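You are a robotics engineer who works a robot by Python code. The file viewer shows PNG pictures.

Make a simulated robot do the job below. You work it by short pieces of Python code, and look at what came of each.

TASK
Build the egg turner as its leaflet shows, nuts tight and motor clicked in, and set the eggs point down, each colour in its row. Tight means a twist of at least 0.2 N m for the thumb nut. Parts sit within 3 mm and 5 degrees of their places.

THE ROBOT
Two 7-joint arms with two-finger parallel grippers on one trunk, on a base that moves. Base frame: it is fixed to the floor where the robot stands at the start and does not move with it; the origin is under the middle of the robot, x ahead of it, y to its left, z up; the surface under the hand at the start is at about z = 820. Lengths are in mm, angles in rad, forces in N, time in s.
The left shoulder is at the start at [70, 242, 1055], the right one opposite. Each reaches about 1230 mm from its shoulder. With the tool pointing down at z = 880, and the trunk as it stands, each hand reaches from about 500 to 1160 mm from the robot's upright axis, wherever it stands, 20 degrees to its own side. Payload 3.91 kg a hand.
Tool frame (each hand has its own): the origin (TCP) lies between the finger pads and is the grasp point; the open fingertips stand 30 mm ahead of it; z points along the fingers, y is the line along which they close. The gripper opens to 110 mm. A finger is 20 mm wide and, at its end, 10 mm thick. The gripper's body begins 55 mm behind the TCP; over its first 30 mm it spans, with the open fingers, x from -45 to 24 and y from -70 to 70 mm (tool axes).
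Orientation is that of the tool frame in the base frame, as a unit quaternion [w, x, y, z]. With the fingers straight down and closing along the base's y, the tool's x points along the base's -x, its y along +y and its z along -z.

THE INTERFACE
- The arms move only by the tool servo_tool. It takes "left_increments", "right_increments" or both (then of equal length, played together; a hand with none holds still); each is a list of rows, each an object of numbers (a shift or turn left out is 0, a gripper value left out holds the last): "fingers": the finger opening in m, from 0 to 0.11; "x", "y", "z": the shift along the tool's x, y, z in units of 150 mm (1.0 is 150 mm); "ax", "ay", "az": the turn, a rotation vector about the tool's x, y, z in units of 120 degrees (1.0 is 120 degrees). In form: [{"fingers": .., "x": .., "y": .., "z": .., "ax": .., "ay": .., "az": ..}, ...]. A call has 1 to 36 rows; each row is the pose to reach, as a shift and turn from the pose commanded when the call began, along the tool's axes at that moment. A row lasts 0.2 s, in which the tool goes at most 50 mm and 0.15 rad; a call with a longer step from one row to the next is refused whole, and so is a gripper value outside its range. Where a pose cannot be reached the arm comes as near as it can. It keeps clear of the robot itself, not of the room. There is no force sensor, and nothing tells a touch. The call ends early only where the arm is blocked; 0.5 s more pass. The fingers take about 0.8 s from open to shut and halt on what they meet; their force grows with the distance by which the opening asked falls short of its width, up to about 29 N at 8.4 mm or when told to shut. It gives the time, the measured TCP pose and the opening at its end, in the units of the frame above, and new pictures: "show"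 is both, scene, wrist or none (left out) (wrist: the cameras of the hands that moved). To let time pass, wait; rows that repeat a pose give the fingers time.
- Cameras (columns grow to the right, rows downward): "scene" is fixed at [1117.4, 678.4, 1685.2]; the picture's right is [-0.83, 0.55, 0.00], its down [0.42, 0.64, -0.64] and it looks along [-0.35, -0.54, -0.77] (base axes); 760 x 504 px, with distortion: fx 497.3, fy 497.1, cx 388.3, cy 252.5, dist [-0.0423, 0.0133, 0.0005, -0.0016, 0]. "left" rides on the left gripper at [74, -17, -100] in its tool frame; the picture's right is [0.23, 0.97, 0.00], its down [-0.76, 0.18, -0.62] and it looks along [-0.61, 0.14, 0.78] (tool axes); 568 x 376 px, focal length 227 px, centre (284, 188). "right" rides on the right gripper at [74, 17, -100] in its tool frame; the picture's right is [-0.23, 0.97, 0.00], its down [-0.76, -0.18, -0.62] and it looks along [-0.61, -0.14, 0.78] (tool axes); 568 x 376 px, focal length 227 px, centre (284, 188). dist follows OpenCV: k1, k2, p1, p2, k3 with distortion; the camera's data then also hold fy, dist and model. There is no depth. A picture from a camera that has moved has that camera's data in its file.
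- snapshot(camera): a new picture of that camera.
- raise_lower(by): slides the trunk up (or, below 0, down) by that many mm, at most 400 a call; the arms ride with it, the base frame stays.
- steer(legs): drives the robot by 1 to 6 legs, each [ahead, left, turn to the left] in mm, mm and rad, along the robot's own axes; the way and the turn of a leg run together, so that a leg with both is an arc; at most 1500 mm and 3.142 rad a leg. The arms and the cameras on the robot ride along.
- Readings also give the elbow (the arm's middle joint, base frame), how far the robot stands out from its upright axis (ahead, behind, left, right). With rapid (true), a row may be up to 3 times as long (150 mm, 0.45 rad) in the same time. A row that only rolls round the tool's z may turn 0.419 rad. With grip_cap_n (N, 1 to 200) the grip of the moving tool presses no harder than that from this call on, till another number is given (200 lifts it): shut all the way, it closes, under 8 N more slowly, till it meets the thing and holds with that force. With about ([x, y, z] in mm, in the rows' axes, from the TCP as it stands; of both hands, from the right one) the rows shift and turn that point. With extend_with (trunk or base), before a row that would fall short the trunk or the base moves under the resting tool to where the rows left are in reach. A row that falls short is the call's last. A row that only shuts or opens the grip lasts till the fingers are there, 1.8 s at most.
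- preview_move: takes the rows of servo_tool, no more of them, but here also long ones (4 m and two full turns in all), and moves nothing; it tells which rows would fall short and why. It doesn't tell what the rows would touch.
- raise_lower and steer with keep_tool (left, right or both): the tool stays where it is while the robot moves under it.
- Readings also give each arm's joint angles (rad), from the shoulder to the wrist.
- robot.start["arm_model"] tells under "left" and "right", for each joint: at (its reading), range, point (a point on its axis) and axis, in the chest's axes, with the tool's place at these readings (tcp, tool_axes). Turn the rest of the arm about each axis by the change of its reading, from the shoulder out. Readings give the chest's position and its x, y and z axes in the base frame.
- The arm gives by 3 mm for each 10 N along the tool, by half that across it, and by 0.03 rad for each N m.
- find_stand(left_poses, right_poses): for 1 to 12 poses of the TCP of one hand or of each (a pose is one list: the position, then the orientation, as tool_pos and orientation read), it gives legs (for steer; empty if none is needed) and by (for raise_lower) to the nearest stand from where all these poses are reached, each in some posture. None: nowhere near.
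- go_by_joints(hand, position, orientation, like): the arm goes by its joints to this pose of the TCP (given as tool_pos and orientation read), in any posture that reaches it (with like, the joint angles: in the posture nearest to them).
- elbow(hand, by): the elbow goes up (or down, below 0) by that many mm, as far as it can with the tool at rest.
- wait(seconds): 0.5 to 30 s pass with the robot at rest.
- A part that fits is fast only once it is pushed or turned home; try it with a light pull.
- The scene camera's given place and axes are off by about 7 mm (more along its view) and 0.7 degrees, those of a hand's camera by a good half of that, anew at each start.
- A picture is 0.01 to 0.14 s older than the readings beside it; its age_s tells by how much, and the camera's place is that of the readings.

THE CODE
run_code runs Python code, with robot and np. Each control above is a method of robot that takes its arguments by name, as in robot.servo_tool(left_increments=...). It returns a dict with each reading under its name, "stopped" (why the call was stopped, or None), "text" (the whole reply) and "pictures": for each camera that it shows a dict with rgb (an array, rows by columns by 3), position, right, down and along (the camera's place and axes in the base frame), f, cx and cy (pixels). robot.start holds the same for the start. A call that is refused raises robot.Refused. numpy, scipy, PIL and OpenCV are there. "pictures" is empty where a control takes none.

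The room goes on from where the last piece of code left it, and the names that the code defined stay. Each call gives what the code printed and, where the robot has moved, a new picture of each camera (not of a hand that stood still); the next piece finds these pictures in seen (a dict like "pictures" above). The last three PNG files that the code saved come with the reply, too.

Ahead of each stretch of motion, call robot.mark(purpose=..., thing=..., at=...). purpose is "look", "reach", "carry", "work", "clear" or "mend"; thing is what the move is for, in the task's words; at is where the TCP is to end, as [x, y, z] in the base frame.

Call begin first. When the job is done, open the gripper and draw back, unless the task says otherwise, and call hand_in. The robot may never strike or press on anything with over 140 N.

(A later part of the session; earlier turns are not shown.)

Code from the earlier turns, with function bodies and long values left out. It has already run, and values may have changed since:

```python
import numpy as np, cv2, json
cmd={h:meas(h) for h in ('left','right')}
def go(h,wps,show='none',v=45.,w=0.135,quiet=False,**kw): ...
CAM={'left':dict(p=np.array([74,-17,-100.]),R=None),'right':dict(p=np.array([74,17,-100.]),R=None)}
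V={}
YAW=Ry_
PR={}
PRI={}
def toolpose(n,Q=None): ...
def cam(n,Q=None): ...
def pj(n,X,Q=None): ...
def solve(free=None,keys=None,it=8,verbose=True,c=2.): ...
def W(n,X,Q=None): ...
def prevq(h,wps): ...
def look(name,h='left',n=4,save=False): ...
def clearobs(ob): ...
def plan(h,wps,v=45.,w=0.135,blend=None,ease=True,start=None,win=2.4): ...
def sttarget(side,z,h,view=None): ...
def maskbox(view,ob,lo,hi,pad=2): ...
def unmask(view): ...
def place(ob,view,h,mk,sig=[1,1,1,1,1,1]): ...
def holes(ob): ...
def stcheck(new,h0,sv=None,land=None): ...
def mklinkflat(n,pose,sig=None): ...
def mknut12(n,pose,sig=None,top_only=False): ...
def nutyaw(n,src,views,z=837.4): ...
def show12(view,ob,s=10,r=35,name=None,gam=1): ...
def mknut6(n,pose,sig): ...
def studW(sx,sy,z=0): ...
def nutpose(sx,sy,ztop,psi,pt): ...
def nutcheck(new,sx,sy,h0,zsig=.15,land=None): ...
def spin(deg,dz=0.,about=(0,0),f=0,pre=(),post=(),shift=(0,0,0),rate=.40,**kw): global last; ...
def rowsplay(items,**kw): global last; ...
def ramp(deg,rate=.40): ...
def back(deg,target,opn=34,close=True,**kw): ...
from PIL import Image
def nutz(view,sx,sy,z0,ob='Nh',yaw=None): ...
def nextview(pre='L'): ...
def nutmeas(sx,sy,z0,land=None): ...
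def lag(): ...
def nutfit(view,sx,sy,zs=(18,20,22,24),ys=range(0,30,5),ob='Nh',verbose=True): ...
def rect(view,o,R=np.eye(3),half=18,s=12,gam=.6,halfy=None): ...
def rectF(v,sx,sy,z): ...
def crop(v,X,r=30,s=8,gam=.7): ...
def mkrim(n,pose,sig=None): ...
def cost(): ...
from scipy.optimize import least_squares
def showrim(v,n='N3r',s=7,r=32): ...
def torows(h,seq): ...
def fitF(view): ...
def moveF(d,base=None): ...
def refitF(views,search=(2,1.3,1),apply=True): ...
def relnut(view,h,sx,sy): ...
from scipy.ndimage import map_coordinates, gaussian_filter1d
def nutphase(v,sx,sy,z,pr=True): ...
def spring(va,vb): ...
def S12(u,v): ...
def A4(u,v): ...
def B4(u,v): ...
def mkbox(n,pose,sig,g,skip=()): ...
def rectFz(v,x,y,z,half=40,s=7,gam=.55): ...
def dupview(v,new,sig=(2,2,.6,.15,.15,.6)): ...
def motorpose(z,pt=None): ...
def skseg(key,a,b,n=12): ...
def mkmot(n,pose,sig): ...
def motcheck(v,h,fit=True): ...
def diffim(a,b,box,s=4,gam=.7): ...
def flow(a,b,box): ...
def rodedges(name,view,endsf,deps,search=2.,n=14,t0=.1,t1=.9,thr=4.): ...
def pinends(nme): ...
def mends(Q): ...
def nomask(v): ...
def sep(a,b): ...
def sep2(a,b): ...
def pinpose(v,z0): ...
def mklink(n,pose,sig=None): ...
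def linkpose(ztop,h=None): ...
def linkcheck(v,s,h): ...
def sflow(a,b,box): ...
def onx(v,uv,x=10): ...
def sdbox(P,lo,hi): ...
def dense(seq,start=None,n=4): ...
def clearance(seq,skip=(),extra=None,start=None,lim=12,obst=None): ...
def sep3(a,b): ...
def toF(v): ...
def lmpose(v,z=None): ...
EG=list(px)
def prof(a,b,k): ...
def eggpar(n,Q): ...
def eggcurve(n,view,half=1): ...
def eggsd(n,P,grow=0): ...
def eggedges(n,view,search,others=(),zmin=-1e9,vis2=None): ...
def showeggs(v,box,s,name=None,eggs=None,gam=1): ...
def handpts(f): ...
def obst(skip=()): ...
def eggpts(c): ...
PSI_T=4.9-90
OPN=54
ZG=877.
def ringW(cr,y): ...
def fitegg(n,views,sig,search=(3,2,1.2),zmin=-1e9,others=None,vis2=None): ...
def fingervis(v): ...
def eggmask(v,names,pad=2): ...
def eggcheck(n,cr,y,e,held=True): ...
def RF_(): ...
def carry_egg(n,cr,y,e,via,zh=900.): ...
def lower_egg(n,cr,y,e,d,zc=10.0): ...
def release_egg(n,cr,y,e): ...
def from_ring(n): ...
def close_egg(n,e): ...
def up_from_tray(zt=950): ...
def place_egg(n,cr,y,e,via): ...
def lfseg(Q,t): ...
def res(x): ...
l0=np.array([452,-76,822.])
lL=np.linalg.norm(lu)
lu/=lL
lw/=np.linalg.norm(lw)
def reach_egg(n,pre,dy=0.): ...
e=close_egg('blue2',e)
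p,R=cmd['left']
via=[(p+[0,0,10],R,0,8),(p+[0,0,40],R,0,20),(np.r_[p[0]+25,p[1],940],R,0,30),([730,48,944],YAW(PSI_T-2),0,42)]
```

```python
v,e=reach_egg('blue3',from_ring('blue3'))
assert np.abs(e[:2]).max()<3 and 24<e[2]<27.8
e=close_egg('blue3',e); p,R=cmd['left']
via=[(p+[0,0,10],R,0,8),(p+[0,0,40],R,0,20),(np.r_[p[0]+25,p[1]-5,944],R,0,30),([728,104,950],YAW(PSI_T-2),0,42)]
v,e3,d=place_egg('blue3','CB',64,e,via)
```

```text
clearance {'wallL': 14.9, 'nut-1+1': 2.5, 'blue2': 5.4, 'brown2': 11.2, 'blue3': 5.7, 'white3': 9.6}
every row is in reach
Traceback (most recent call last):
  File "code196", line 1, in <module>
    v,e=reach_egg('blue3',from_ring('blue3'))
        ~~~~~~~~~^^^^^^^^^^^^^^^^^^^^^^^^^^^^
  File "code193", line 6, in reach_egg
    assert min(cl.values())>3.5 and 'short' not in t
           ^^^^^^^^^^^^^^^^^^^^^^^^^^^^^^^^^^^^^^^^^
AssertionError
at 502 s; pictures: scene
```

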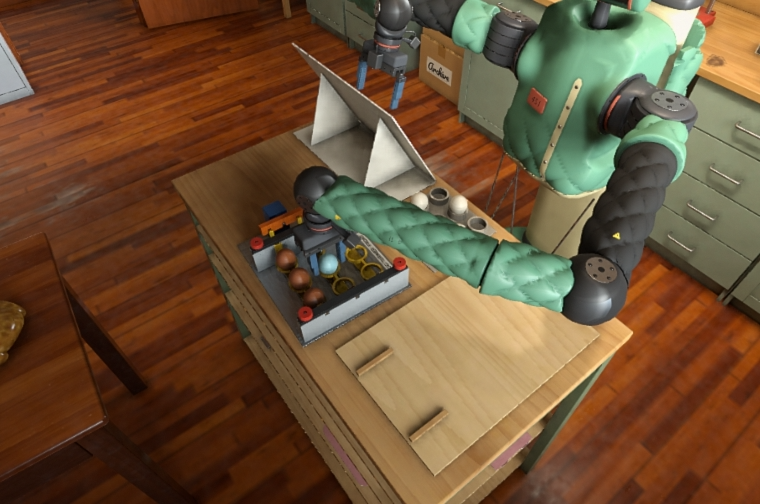

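```python
import inspect
p,R=cmd['left']
pre=[(p+[0,0,14],R,OPN,14),(p+[0,0,46],R,OPN,24),([815,52,950],R,OPN),([700,105,952],YAW(PSI_T),OPN)]
v,e=reach_egg('blue3',pre)
```

```text
clearance {'nut-1+1': 14.6, 'blue2': 5.4, 'brown2': 11.2, 'blue3': 5.7, 'white3': 9.6}
every row is in reach
left pos [610.2 126.5 876.2] err [-0.76 -0.28 -0.8 ] rot err deg [-0.01  0.16  0.04] w 54.1 q [ 1.57  0.81 -1.5   2.19  1.61 -1.63 -0.11] t 505.1
L160 fix [ 0.74  0.39 -0.17  0.04  0.05  0.14] egg in tool [-0.11  0.2  26.39]
at 505 s; pictures: scene, left
```

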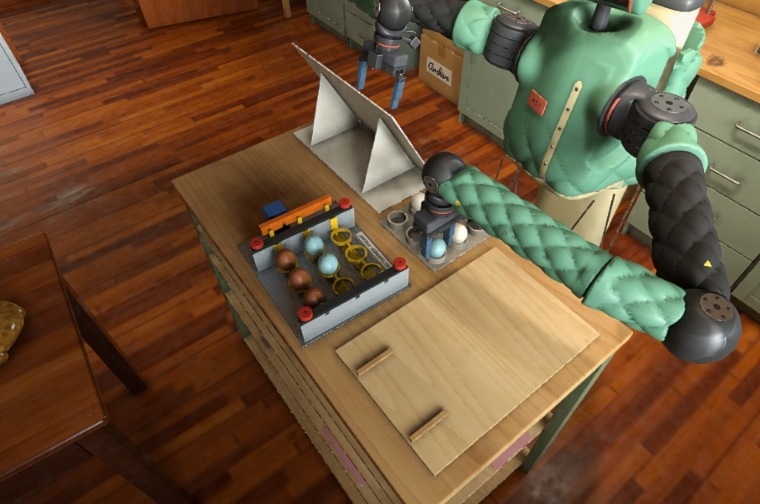

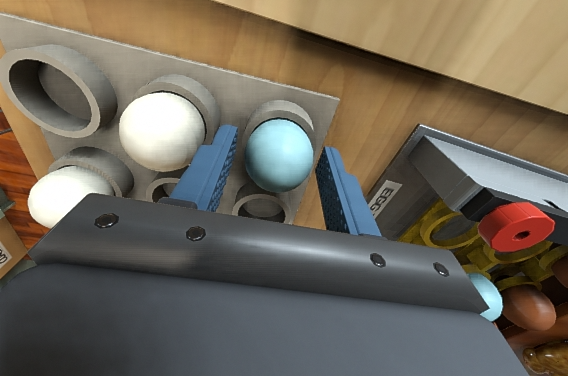

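```python
assert np.abs(e[:2]).max()<3 and 24<e[2]<27.8
e=close_egg('blue3',e)
p,R=cmd['left']
via=[(p+[0,0,10],R,0,8),(p+[0,0,40],R,0,20),(np.r_[p[0]+25,p[1]-5,944],R,0,30),([728,104,950],YAW(PSI_T-2),0,42)]
v,e3,d=place_egg('blue3','CB',64,e,via)
print(v,e3,d)
```

```text
left pos [610.5 126.4 875.9] err [-0.46 -0.38 -1.1 ] rot err deg [ 0.15  0.17 -0.12] w 42.4 q [ 1.57  0.81 -1.49  2.18  1.6  -1.63 -0.11] t 506.5
L161 egg in tool [ 0.42 -0.01 26.05]
clearance {'wallL': 14.0, 'nut-1+1': 12.0, 'hang0+1': 5.6}
every row is in reach
left pos [839.  104.1 899.8] err [ 0.15 -1.47 -0.2 ] rot err deg [-0.32 -0.    0.21] w 42.4 q [ 1.6   0.59 -1.5   1.61  1.59 -1.65 -0.53] t 510.2
L162 fix [-0.82  0.51 -0.28  0.06 -0.04  0.03] egg in tool [ 0.65 -0.05 25.8 ] egg centre rel. ring [-0.8  -2.34 19.47]
left pos [839.1 106.8 888.7] err [-0.44 -0.88 -1.63] rot err deg [-0.32 -0.    0.21] w 42.4 q [ 1.59  0.59 -1.5   1.62  1.58 -1.64 -0.53] t 511.4
L163 fix [-0.16  0.19 -0.54  0.15 -0.04 -0.04] egg in tool [ 0.41 -0.04 25.94] egg centre rel. ring [0.14 0.92 9.53]
left pos [839.  107.1 888.9] err [-0.54 -0.58 -1.43] rot err deg [-0.24  0.08  0.21] w 54.2 q [ 1.59  0.59 -1.5   1.61  1.58 -1.64 -0.53] t 512.3
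L164 fix [-0.1   0.19 -0.41  0.07 -0.07 -0.04] egg in tool [-0.01  0.13 26.05] egg centre rel. ring [0.25 0.85 9.75]
L164 [-0.01  0.13 26.05] [0.25 0.85 9.75]
at 512 s; pictures: scene, left
```

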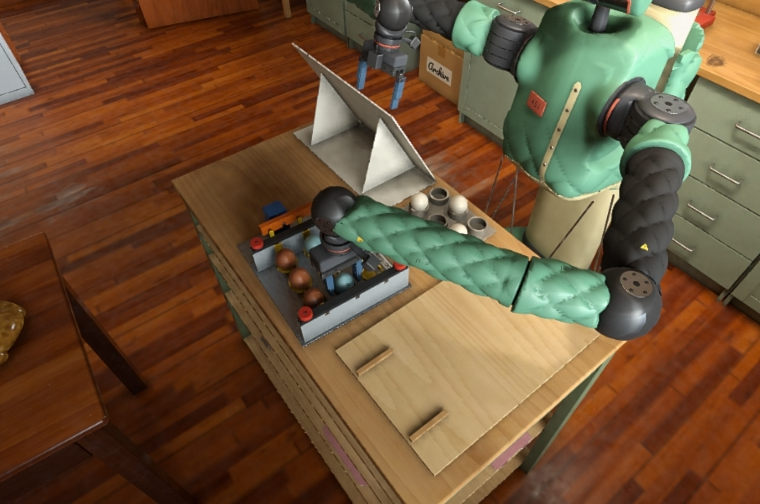

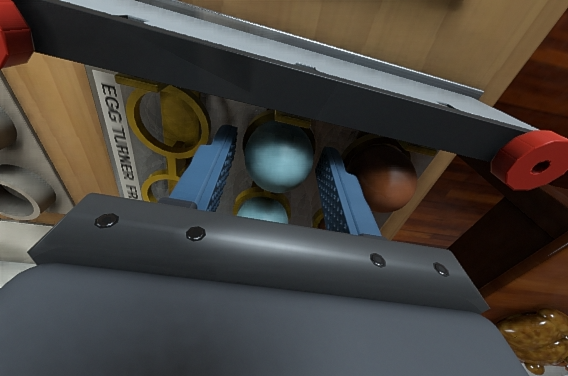

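```python
p,R=cmd['left']
pre=[(p+[0,0,14],R,OPN,14),(p+[0,0,46],R,OPN,24),([812,98,950],R,OPN),([690,40,950],YAW(PSI_T),OPN)]
v,e=reach_egg('white1',pre,dy=2.)
```

```text
clearance {'leaflet': 11.0, 'white1': 5.6, 'blue3': 5.2, 'brown3': 11.3}
every row is in reach
left pos [553.8 -12.6 877.1] err [-1.02 -0.46  0.1 ] rot err deg [ 0.09 -0.24 -0.28] w 54.2 q [ 1.59  0.54 -1.51  2.2   1.62 -1.62  0.17] t 515.8
L165 fix [ 0.71  0.45 -0.72  0.01  0.01 -0.02] egg in tool [-1.2  -1.61 25.91]
at 516 s; pictures: scene, left
```

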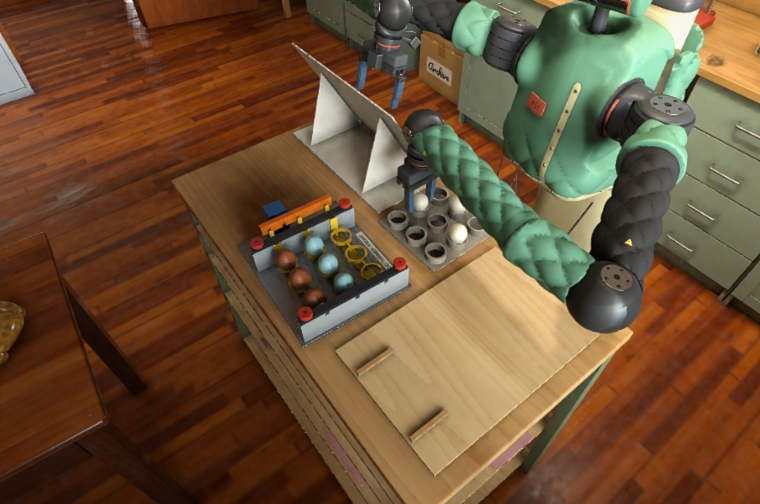

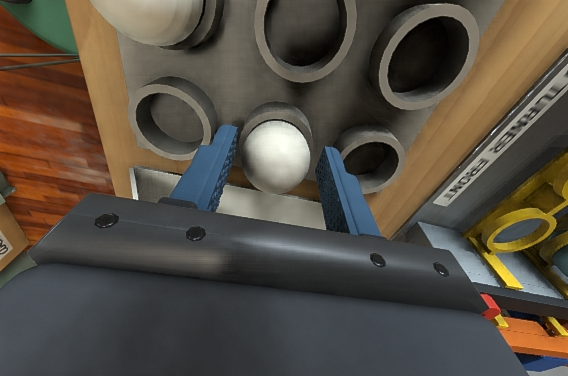

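```python
assert np.abs(e[:2]).max()<3 and 24<e[2]<27.8
e=close_egg('white1',e)
p,R=cmd['left']
via=[(p+[0,0,10],R,0,8),(p+[0,1,40],R,0,20),(np.r_[p[0]+2,p[1]+6,949],R,0,28),(np.r_[p[0]+40,p[1]+18,952],R,0,34),([690,8,950],YAW(PSI_T),0,42)]
v,e3,d=place_egg('white1','CC',-64,e,via)
print(v,e3,d)
```

```text
left pos [552.9 -11.8 878. ] err [-0.96  0.42  1.  ] rot err deg [ 0.24  0.09 -0.28] w 42.5 q [ 1.59  0.54 -1.52  2.2   1.62 -1.62  0.17] t 517.4
L166 egg in tool [-1.36 -0.16 25.78]
clearance {'wallR': 14.7, 'hang-70-1': 6.3, 'leaflet': 11.0}
every row is in reach
left pos [769.4 -22.6 899.8] err [-1.36 -1.49 -0.2 ] rot err deg [ 0.16 -0.16  0.05] w 42.2 q [ 1.6   0.45 -1.5   1.71  1.59 -1.65 -0.29] t 521.0
L167 fix [ 0.45  1.15  0.35 -0.23  0.02  0.1 ] egg in tool [-1.25 -0.13 25.79] egg centre rel. ring [-0.26 -0.41 21.17]
left pos [771.  -20.4 889.8] err [0.01 0.34 1.17] rot err deg [ 0.16 -0.16  0.05] w 42.2 q [ 1.58  0.45 -1.5   1.71  1.58 -1.64 -0.3 ] t 522.2
L168 fix [-0.24  0.53 -0.27 -0.21 -0.02  0.09] egg in tool [-1.37 -0.11 25.86] egg centre rel. ring [ 0.2   0.63 10.69]
left pos [770.  -21.2 888.3] err [-0.99 -0.46 -0.33] rot err deg [-0.16  0.16  0.05] w 54.3 q [ 1.58  0.45 -1.5   1.71  1.59 -1.64 -0.3 ] t 522.8
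L169 fix [-0.57  1.47  0.47 -0.16 -0.02  0.09] egg in tool [-1.81  0.3  25.56] egg centre rel. ring [-0.03  0.48 10.35]
L169 [-1.81  0.3  25.56] [-0.03  0.48 10.35]
at 523 s; pictures: scene, left
```

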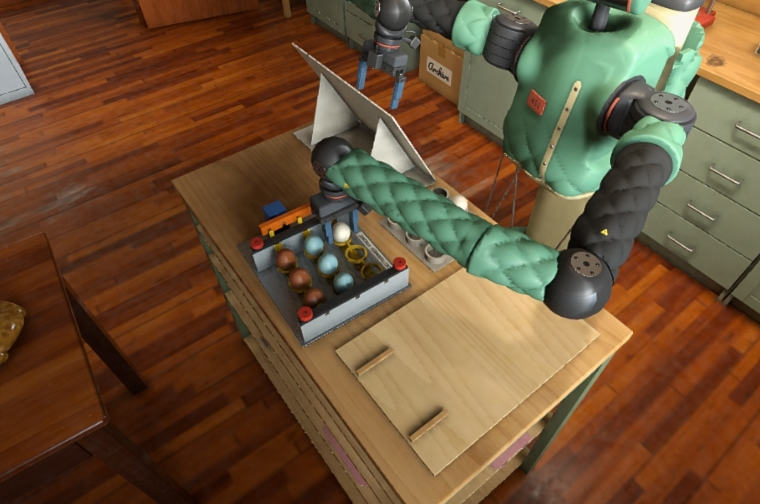

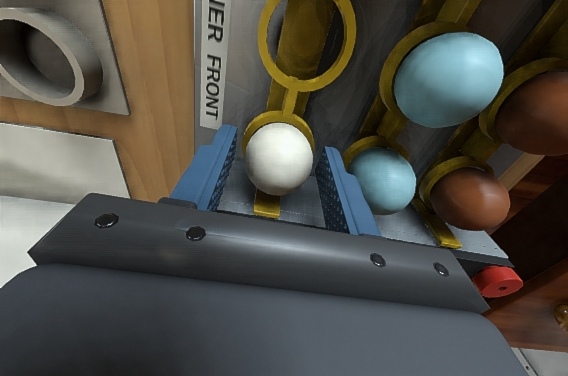

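```python
p,R=cmd['left']
pre=[(p+[0,0,14],R,OPN,14),(p+[0,0,46],R,OPN,24),([745,-10,946],R,OPN),([640,36,946],YAW(PSI_T),OPN)]
v,e=reach_egg('white2',pre)
```

```text
clearance {'white1': 5.3, 'blue1': 11.5, 'white2': 5.7}
every row is in reach
left pos [480.   47.3 877.3] err [-1.75 -0.37  0.3 ] rot err deg [ 0.16  0.01 -0.28] w 54.3 q [ 1.59  0.66 -1.5   2.4   1.63 -1.62  0.24] t 526.3
L170 fix [ 1.78  0.72 -0.19 -0.02 -0.01  0.05] egg in tool [-0.28 -1.39 25.75]
at 526 s; pictures: scene, left
```

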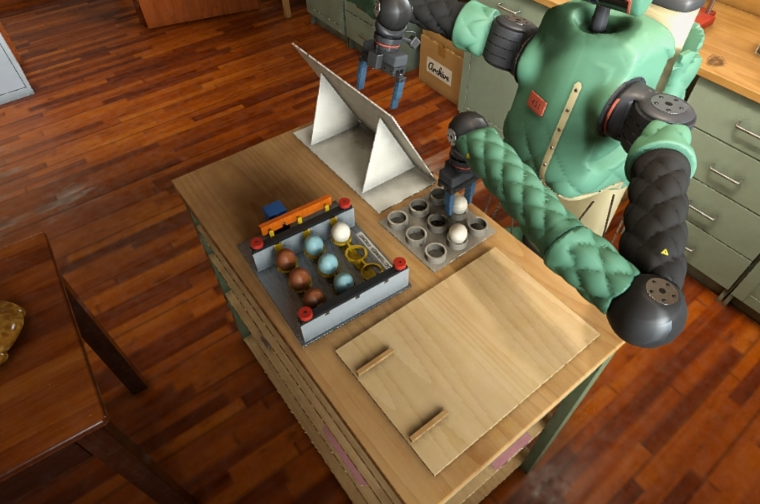

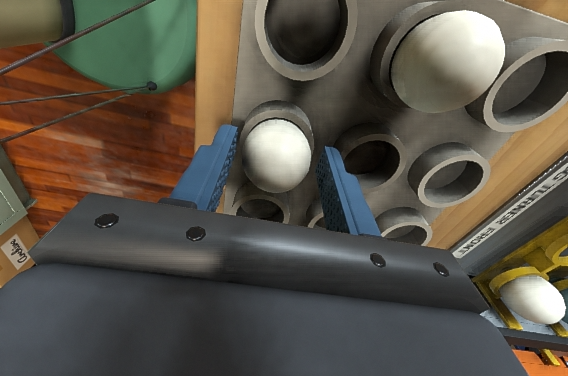

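```python
assert np.abs(e[:2]).max()<3 and 24<e[2]<27.8
e=close_egg('white2',e)
p,R=cmd['left']
via=[(p+[0,0,10],R,0,8),(p+[0,0,40],R,0,20),(np.r_[p[0]+25,p[1],942],R,0,30),([690,44,948],YAW(PSI_T-2),0,42)]
v,e3,d=place_egg('white2','CC',0,e,via)
print(v,e3,d)
```

```text
left pos [481.3  47.2 874.9] err [ 0.38 -0.4  -2.1 ] rot err deg [ 0.16  0.01 -0.28] w 42.1 q [ 1.59  0.66 -1.5   2.4   1.63 -1.62  0.25] t 527.6
L171 egg in tool [-0.21 -0.14 25.14]
clearance {}
every row is in reach
left pos [770.7  40.1 897.8] err [ 0.98 -1.64 -2.2 ] rot err deg [-0.16 -0.    0.05] w 42.1 q [ 1.58  0.55 -1.48  1.76  1.59 -1.66 -0.35] t 531.4
L172 fix [-0.13  0.8   0.27 -0.11 -0.12  0.09] egg in tool [ 0.07 -0.13 24.91] egg centre rel. ring [ 1.   -1.09 20.79]
left pos [767.9  43.5 889.1] err [-0.91  0.8   0.09] rot err deg [-0.08 -0.08  0.05] w 42.1 q [ 1.57  0.56 -1.49  1.77  1.58 -1.65 -0.35] t 532.7
L173 fix [ 0.2   0.43  0.69 -0.15  0.38 -0.04] egg in tool [-0.04 -0.12 24.98] egg centre rel. ring [-1.26  1.63 11.72]
left pos [767.9  42.6 889.4] err [-0.91 -0.1   0.39] rot err deg [0.   0.   0.05] w 54.3 q [ 1.57  0.56 -1.49  1.77  1.58 -1.65 -0.35] t 533.3
L174 fix [-0.14  0.77  0.46 -0.1   0.    0.09] egg in tool [ 0.15  0.33 25.86] egg centre rel. ring [-1.2   1.23 10.85]
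L174 [ 0.15  0.33 25.86] [-1.2   1.23 10.85]
at 533 s; pictures: scene, left
```

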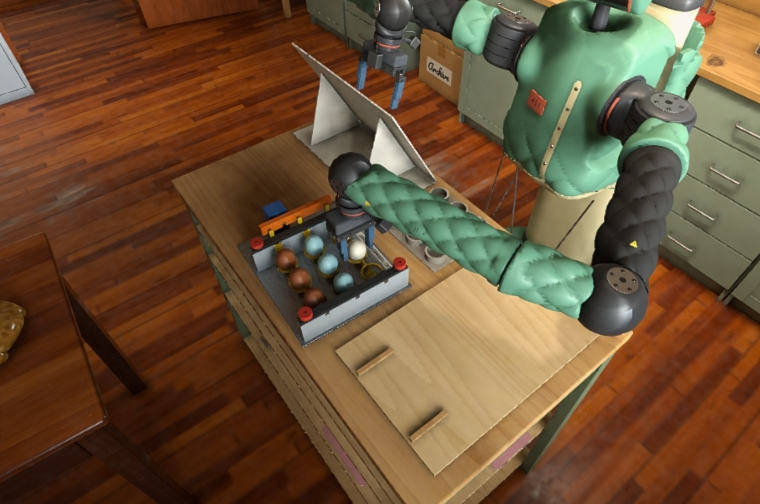

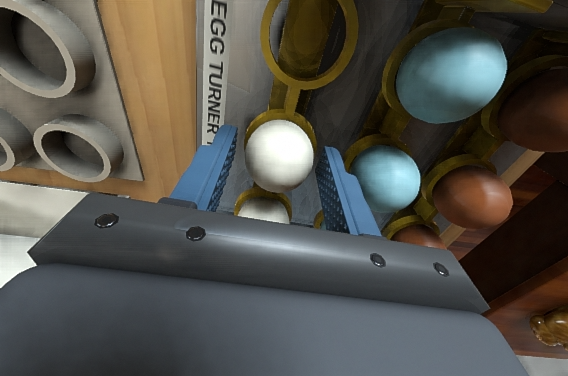

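```python
p,R=cmd['left']
pre=[(p+[0,0,14],R,OPN,14),(p+[0,0,46],R,OPN,24),([748,48,952],R,OPN),([660,92,952],YAW(PSI_T),OPN)]
v,e=reach_egg('white3',pre)
```

```text
clearance {'blue2': 13.3, 'white2': 5.3, 'white3': 5.7}
every row is in reach
left pos [543.2 121.8 875.6] err [-0.17  0.76 -1.4 ] rot err deg [ 0.01 -0.16  0.04] w 54.3 q [ 1.58  0.83 -1.5   2.33  1.62 -1.62  0.01] t 536.4
L175 fix [ 0.6   0.08 -0.22 -0.01 -0.    0.  ] egg in tool [-0.46 -1.07 24.64]
at 536 s; pictures: scene, left
```

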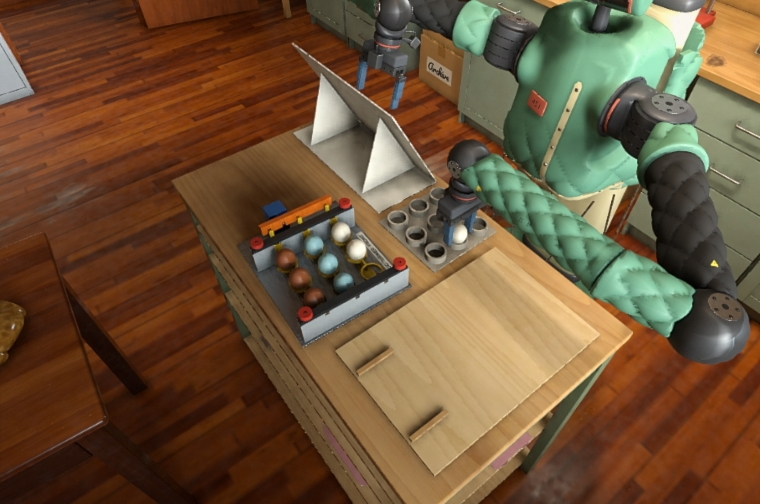

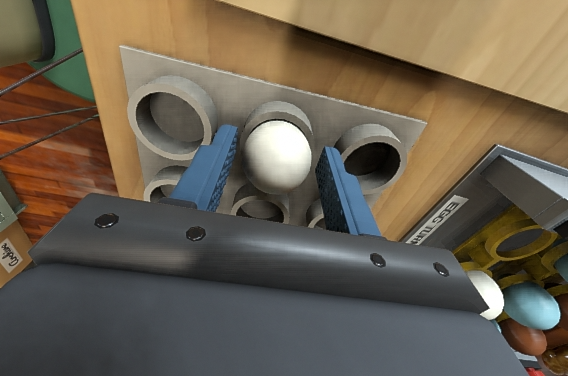

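```python
assert np.abs(e[:2]).max()<3 and 24<e[2]<27.8
e=close_egg('white3',e)
p,R=cmd['left']
via=[(p+[0,0,10],R,0,8),(p+[0,0,40],R,0,20),(np.r_[p[0]+25,p[1]-3,944],R,0,30),([690,104,952],YAW(PSI_T-2),0,42)]
v,e2,d=carry_egg('white3','CC',64,e,via)
print(v,e2,d)
```

```text
left pos [542.8 121.3 875.3] err [ 0.07  0.31 -1.7 ] rot err deg [0.39 0.26 0.04] w 42.6 q [ 1.58  0.83 -1.5   2.33  1.62 -1.62  0.01] t 537.8
L176 egg in tool [-0.36 -0.08 24.33]
clearance {'wallL': 13.5, 'nut-1+1': 13.0, 'hang-70+1': 5.1}
every row is in reach
left pos [768.5 105.3 901.3] err [-0.13 -0.57  1.3 ] rot err deg [0.24 0.08 0.05] w 42.5 q [ 1.61  0.66 -1.49  1.8   1.62 -1.66 -0.41] t 541.3
L177 fix [-0.42  0.64 -0.82 -0.1   0.02  0.25] egg in tool [-0.34 -0.09 24.29] egg centre rel. ring [-1.01 -0.74 22.98]
L177 [-0.34 -0.09 24.29] [-1.01 -0.74 22.98]
at 541 s; pictures: scene, left
```

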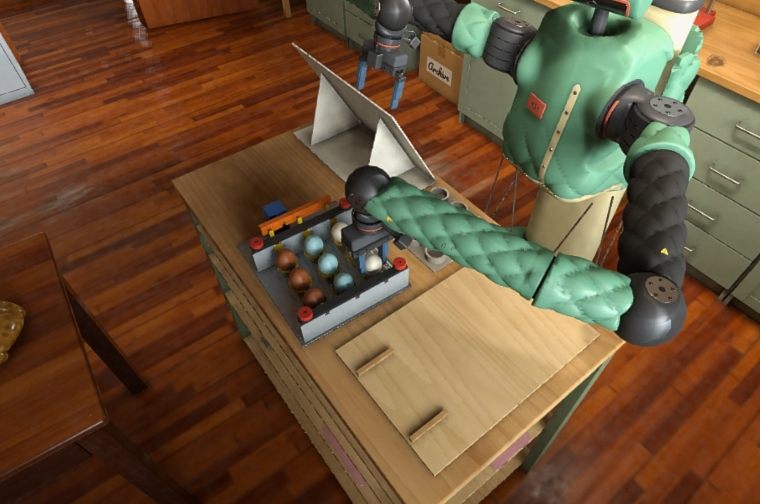

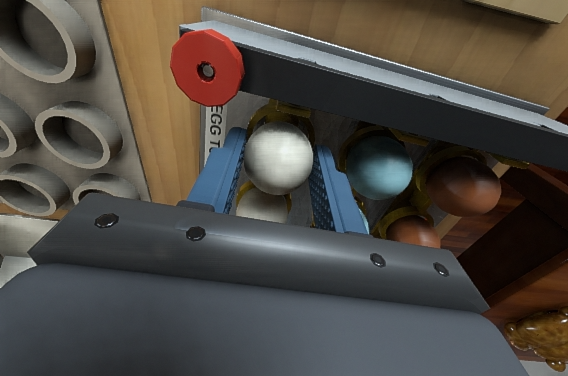

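```python
v,e2,d=lower_egg('white3','CC',64,e,d,10.3)
print(v,e2,d)
assert d[2]<11.8
v,e3,d=release_egg('white3','CC',64,e)
print(v,e3,d)
```

```text
left pos [769.1 106.1 887.4] err [-0.42 -0.45  0.08] rot err deg [0.24 0.08 0.05] w 42.5 q [ 1.59  0.66 -1.5   1.8   1.6  -1.65 -0.42] t 543.0
L178 fix [-0.78  0.19 -0.49  0.03 -0.1   0.33] egg in tool [-0.61  0.   24.41] egg centre rel. ring [-0.36 -0.12  9.89]
L178 [-0.61  0.   24.41] [-0.36 -0.12  9.89]
left pos [768.6 107.5 887.1] err [-0.92  0.95 -0.22] rot err deg [0.32 0.16 0.05] w 54.3 q [ 1.59  0.66 -1.5   1.8   1.6  -1.65 -0.41] t 543.6
L179 fix [-0.26 -0.55 -0.61  0.02 -0.04  0.28] egg in tool [-0.36  0.08 23.87] egg centre rel. ring [0.01 0.02 9.86]
L179 [-0.36  0.08 23.87] [0.01 0.02 9.86]
at 544 s; pictures: scene, left
```

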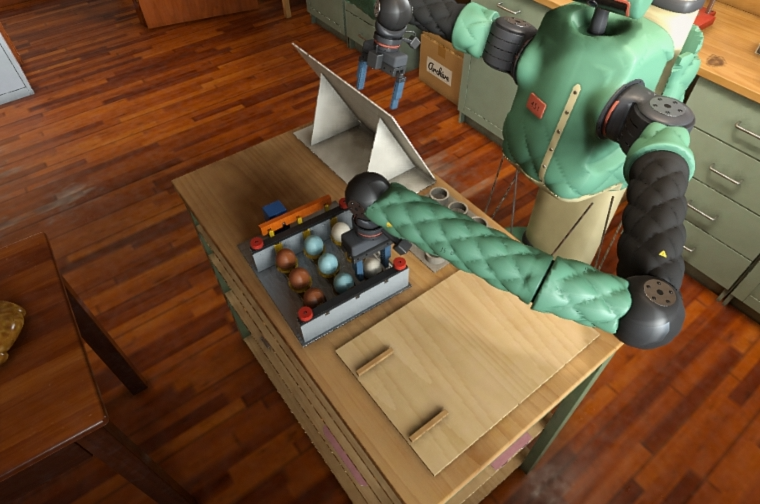

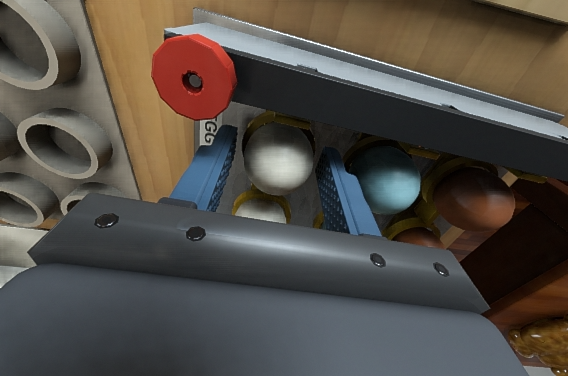

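```python
p,R=cmd['left']
wp=[(p+[0,0,14],R,OPN,14),(p+[0,0,50],R,OPN,24),(p+[-6,-2,80],R,OPN+8,36),([735,92,1005],R,80,40)]
print(clearance(plan('left',wp),obst=obst(),lim=15)); print(prevq('left',wp))
robot.mark(purpose='clear',thing='white egg',at=[735.,92.,1005.])
go('left',wp)
vf=nextview(); look(vf); look('SF','scene',8)
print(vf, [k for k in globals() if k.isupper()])
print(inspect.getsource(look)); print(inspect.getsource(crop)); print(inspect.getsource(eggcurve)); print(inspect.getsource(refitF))
```

```text
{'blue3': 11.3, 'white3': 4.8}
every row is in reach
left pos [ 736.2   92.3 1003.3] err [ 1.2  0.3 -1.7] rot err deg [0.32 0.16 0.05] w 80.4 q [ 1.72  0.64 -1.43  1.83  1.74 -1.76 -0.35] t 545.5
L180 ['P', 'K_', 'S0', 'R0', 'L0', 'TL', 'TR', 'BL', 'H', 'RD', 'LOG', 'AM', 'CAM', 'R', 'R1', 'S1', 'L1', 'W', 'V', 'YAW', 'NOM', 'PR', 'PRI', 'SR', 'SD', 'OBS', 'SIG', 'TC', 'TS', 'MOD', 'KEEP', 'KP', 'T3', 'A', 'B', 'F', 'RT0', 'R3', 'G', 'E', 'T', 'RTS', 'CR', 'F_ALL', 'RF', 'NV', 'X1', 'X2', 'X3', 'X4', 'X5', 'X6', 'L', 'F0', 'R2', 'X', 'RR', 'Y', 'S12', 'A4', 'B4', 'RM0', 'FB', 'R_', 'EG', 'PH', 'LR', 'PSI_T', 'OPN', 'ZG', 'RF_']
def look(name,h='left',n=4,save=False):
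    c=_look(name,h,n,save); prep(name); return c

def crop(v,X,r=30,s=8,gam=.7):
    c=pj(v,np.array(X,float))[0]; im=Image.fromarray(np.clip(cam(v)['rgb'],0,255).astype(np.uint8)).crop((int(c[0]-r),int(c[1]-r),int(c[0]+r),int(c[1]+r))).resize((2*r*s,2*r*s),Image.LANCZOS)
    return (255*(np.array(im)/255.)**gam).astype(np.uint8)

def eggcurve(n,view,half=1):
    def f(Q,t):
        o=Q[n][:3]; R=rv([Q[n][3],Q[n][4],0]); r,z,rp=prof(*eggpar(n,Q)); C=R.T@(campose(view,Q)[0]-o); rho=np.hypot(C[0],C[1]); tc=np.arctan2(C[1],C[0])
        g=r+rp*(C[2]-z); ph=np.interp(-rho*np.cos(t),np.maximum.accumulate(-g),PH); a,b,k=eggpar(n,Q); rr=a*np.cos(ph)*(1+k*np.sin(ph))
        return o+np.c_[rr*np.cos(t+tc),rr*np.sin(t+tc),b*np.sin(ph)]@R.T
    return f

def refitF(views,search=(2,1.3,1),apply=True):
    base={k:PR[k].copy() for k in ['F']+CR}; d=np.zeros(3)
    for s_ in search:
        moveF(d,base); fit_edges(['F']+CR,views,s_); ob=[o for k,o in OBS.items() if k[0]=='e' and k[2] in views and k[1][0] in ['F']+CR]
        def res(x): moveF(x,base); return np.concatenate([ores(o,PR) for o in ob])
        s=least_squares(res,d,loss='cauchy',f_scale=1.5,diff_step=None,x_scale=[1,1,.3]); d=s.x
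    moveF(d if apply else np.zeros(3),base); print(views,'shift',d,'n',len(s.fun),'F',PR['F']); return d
at 545 s; pictures: scene, left
```

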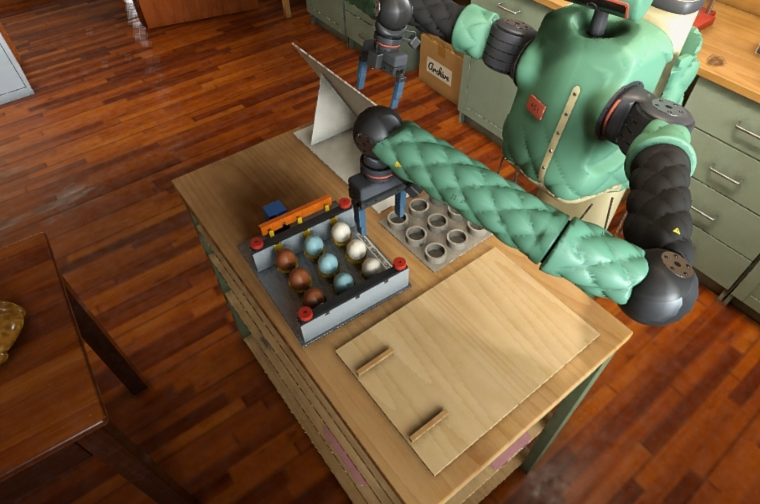

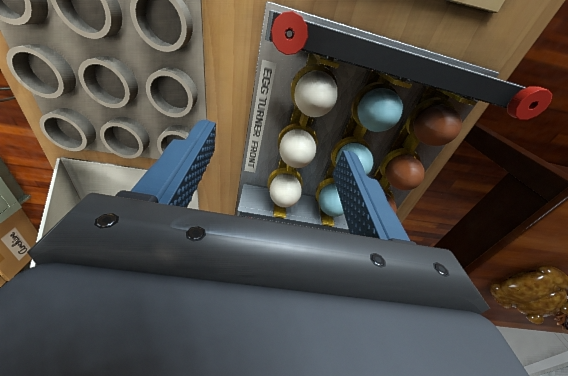

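```python
refitF(['SF'],apply=False)
for n in EG: print(n,np.round(PR[n],2),np.round(RF_().T@(PR[n][:3]-PR['F'][:3]),2),eggpar(n,PR), PR[n+'g'])
print([k for k in CAM if k[0]=='L' and k[1:].isdigit() and int(k[1:])>130])
c=cam('SF')['rgb']; im=Image.fromarray(np.clip(c,0,255).astype(np.uint8)).crop((225,180,425,355)).resize((1200,1050),Image.LANCZOS); im.save('fin_scene.png')
c=cam(vf)['rgb']; im=Image.fromarray(np.clip(c,0,255).astype(np.uint8)).crop((220,0,568,240)).resize((348*4,240*4),Image.LANCZOS); im.save('fin_left.png')
look('RF1','right',8)
c=cam('RF1')['rgb']; im=Image.fromarray(np.clip(c,0,255).astype(np.uint8)).resize((568*3,376*3),Image.LANCZOS); im.save('fin_right.png')
```

```text
['SF'] shift [-0.07 -1.56 -0.16] n 363 F [839.5   41.85 881.67   0.76]
brown1 [909.98 -21.03 862.73  -0.36  -0.08] [ 69.65 -63.81 -18.94] (np.float64(21.21119572269562), np.float64(26.124449069484466), np.float64(0.073)) [1.  7.3]
white1 [770.58 -21.99 863.57  -0.23  -0.32] [-69.76 -62.93 -18.1 ] (np.float64(21.21119572269562), np.float64(26.124449069484466), np.float64(0.073)) [1.  7.3]
blue1 [840.77 -21.35 863.07  -0.09  -0.15] [  0.44 -63.22 -18.61] (np.float64(21.21119572269562), np.float64(26.124449069484466), np.float64(0.073)) [1.  7.3]
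blue2 [840.44  42.51 863.47  -0.3   -0.51] [  0.95   0.64 -18.21] (np.float64(21.21119572269562), np.float64(26.124449069484466), np.float64(0.073)) [1.  7.3]
brown2 [909.51  42.8  863.24  -0.2   -0.27] [ 70.02   0.02 -18.44] (np.float64(21.21119572269562), np.float64(26.124449069484466), np.float64(0.073)) [1.  7.3]
white2 [768.36  42.74 864.01  -0.38   0.09] [-71.12   1.82 -17.67] (np.float64(21.21119572269562), np.float64(26.124449069484466), np.float64(0.073)) [1.  7.3]
blue3 [839.07 106.84 862.85   0.36  -0.12] [  0.43  64.99 -18.82] (np.float64(21.21119572269562), np.float64(26.124449069484466), np.float64(0.073)) [1.  7.3]
white3 [768.56 105.54 862.94   0.16  -0.24] [-70.09  64.61 -18.73] (np.float64(21.21119572269562), np.float64(26.124449069484466), np.float64(0.073)) [1.  7.3]
brown3 [909.06 107.09 863.42   0.37   0.06] [ 70.41  64.31 -18.25] (np.float64(21.21119572269562), np.float64(26.124449069484466), np.float64(0.073)) [1.  7.3]
[]
at 545 s; pictures: fin_scene.png, fin_left.png, fin_right.png
```

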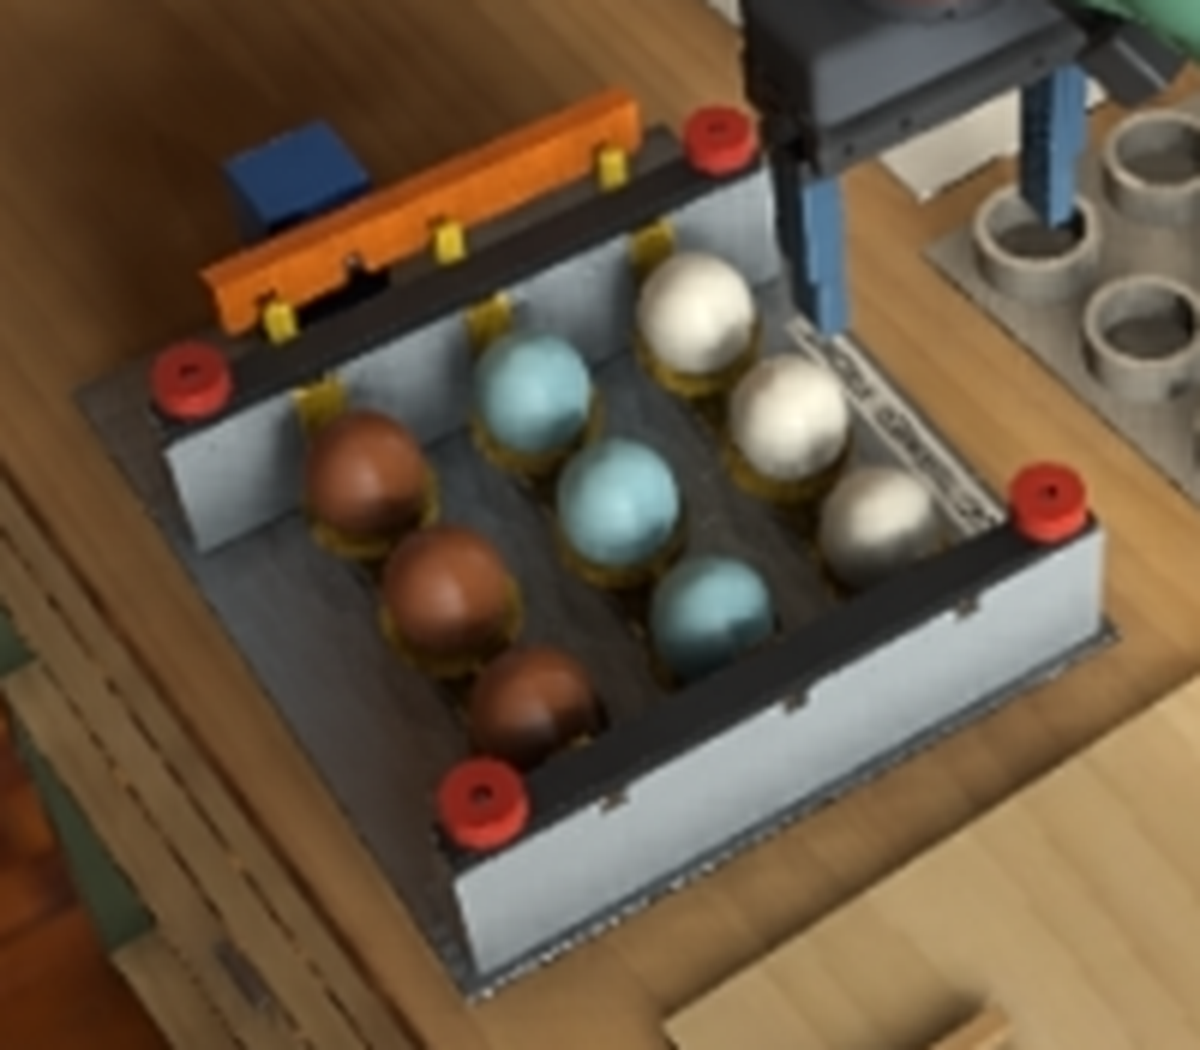

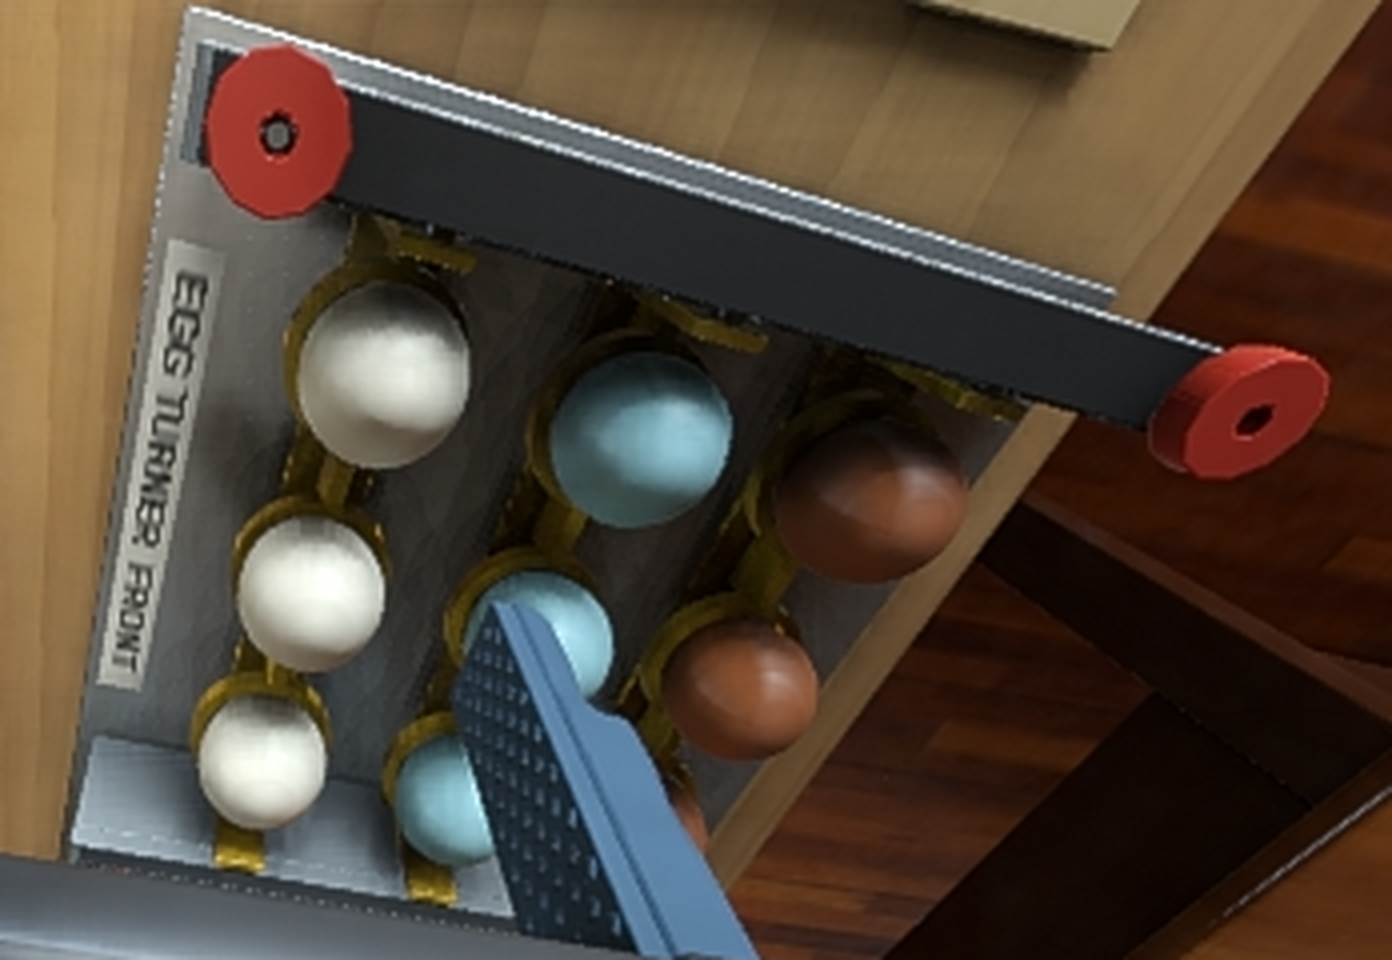

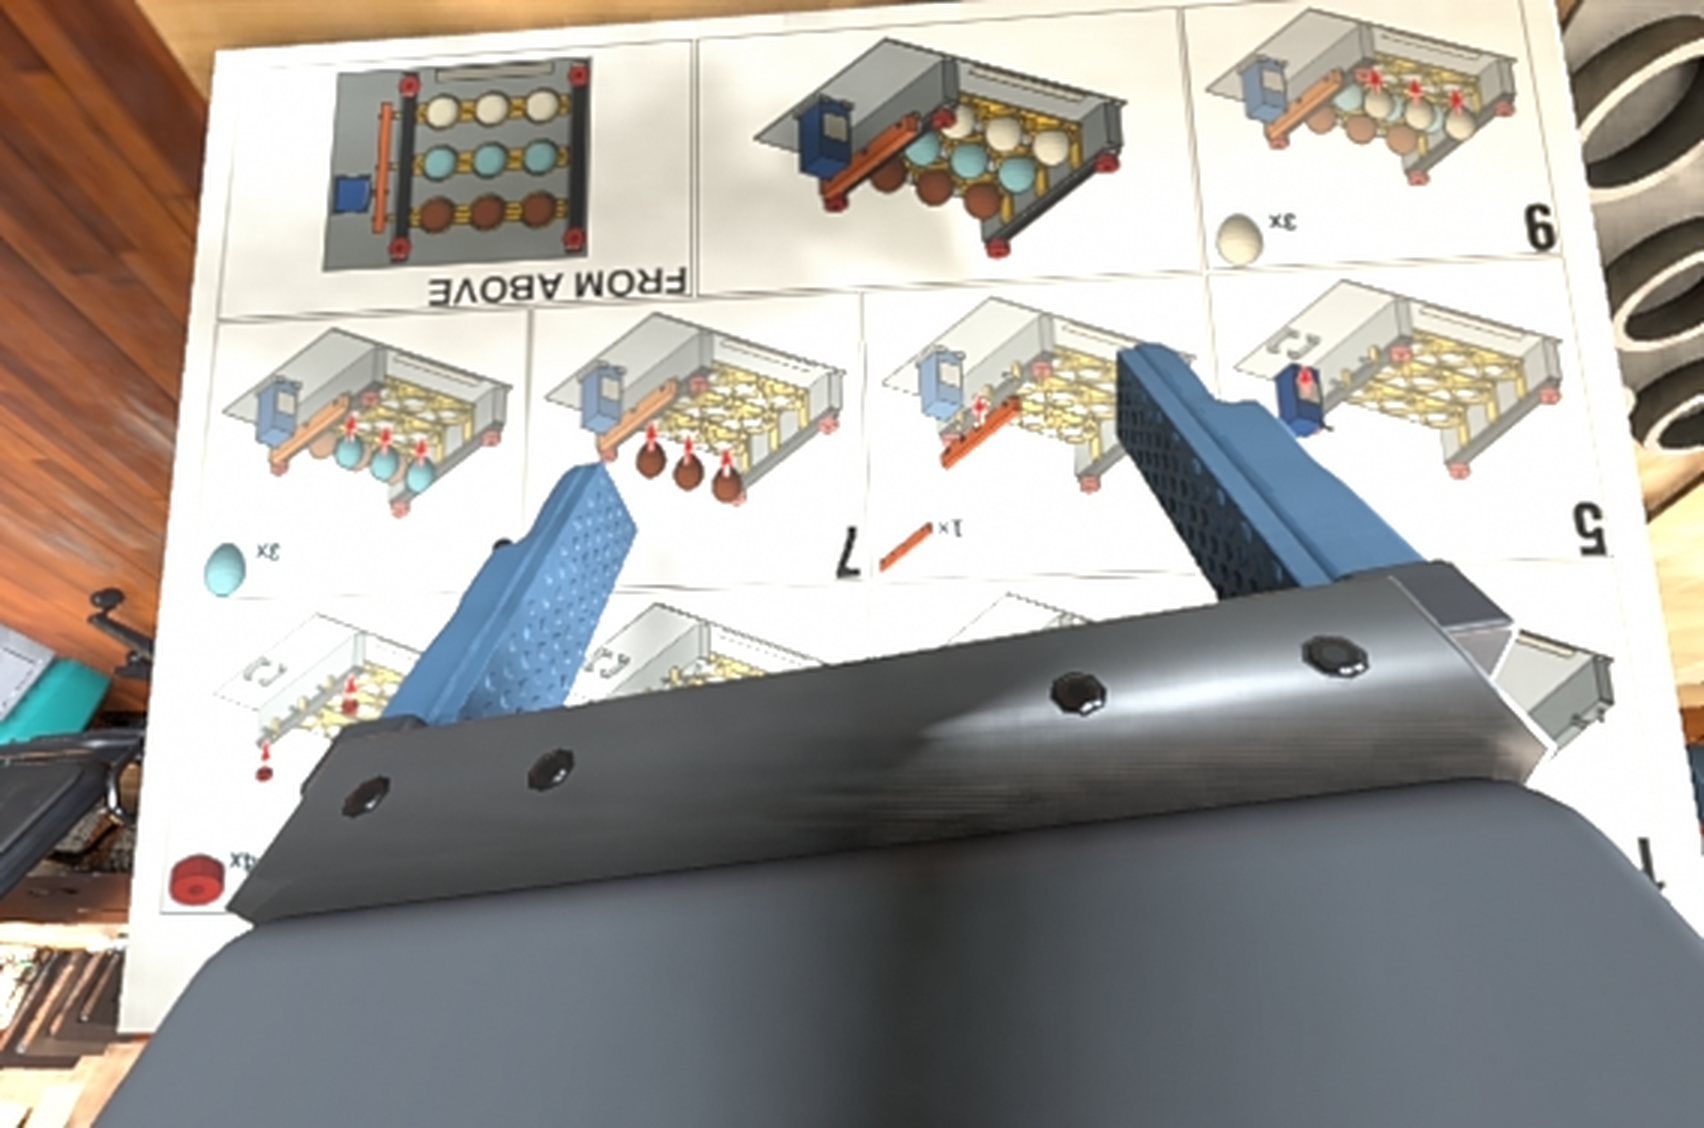

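```python
a=cam('S136')['rgb'].astype(float); b=cam('SF')['rgb'].astype(float)
box=(225,180,425,355)
def cr_(x): return np.array(Image.fromarray(np.clip(x,0,255).astype(np.uint8)).crop(box).resize((800,700),Image.LANCZOS))
Image.fromarray(np.hstack([cr_(a),cr_(np.abs(a-b)*4)])).save('cmp.png')
# local shifts
from scipy.ndimage import shift as ndshift
def locshift(X,r=8):
    c=pj('SF',np.array(X,float))[0]; u,v_=int(c[0]),int(c[1]); yy,xx=np.mgrid[v_-r:v_+r+1,u-r:u+r+1]
    def res(d): return np.concatenate([(map_coordinates(b[...,k],[yy+d[1],xx+d[0]],order=3)*d[2]-a[yy,xx,k]).ravel() for k in range(3)])
    return least_squares(res,[0,0,1.],loss='soft_l1',f_scale=5).x
for nm,X in dict(nutBL=W('F',[110,110,20]),nutBR=W('F',[110,-110,20]),nutFL=W('F',[-110,110,20]),motor=W('F',[38,-175,28]),linkB=W('F',[80,-138,25]),linkF=W('F',[-80,-138,25])).items(): print(nm,locshift(X[0]))
# which hand views show which egg at rest
for i in range(136,181):
    v='L%d'%i
    if v in V: print(v,np.round(toolpose(v)[0]),round(V[v]['w']),end=' | ')
```

```text
nutBL [-0.01  0.03  1.  ]
nutBR [-0.03  0.04  1.  ]
nutFL [0.16 0.06 0.87]
motor [ 0.02 -0.05  0.99]
linkB [-0.21  0.01  1.01]
linkF [-0.05  0.1   1.01]
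L136 [625.  -8. 922.] 42 | L137 [911. -22. 900.] 42 | L138 [910. -21. 889.] 42 | L139 [911. -20. 889.] 54 | L140 [550.  54. 876.] 54 | L141 [550.  53. 877.] 42 | L142 [911.  43. 899.] 42 | L143 [910.  43. 889.] 42 | L144 [910.  43. 889.] 54 | L145 [476. 116. 878.] 54 | L146 [475. 116. 878.] 42 | L147 [908. 108. 901.] 42 | L148 [910. 108. 890.] 42 | L149 [909. 108. 889.] 54 | L150 [488. -17. 878.] 54 | L151 [487. -19. 877.] 42 | L152 [840. -20. 900.] 42 | L153 [841. -19. 889.] 42 | L154 [841. -20. 889.] 54 | L155 [617.  60. 876.] 54 | L156 [616.  59. 877.] 42 | L157 [839.  41. 899.] 42 | L158 [839.  42. 891.] 42 | L159 [840.  43. 890.] 54 | L160 [611. 127. 877.] 54 | L161 [610. 126. 877.] 42 | L162 [838. 103. 898.] 42 | L163 [839. 107. 889.] 42 | L164 [839. 107. 889.] 54 | L165 [556. -13. 877.] 54 | L166 [553. -13. 877.] 42 | L167 [770. -22. 900.] 42 | L168 [771. -20. 890.] 42 | L169 [770. -20. 889.] 54 | L170 [483.  48. 877.] 54 | L171 [482.  47. 876.] 42 | L172 [771.  40. 899.] 42 | L173 [769.  43. 890.] 42 | L174 [768.  43. 890.] 54 | L175 [544. 122. 876.] 54 | L176 [543. 121. 875.] 43 | L177 [768. 105. 900.] 42 | L178 [768. 106. 887.] 42 | L179 [769. 106. 887.] 54 | L180 [ 736.   92. 1003.] 80 |
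at 545 s; pictures: cmp.png
```

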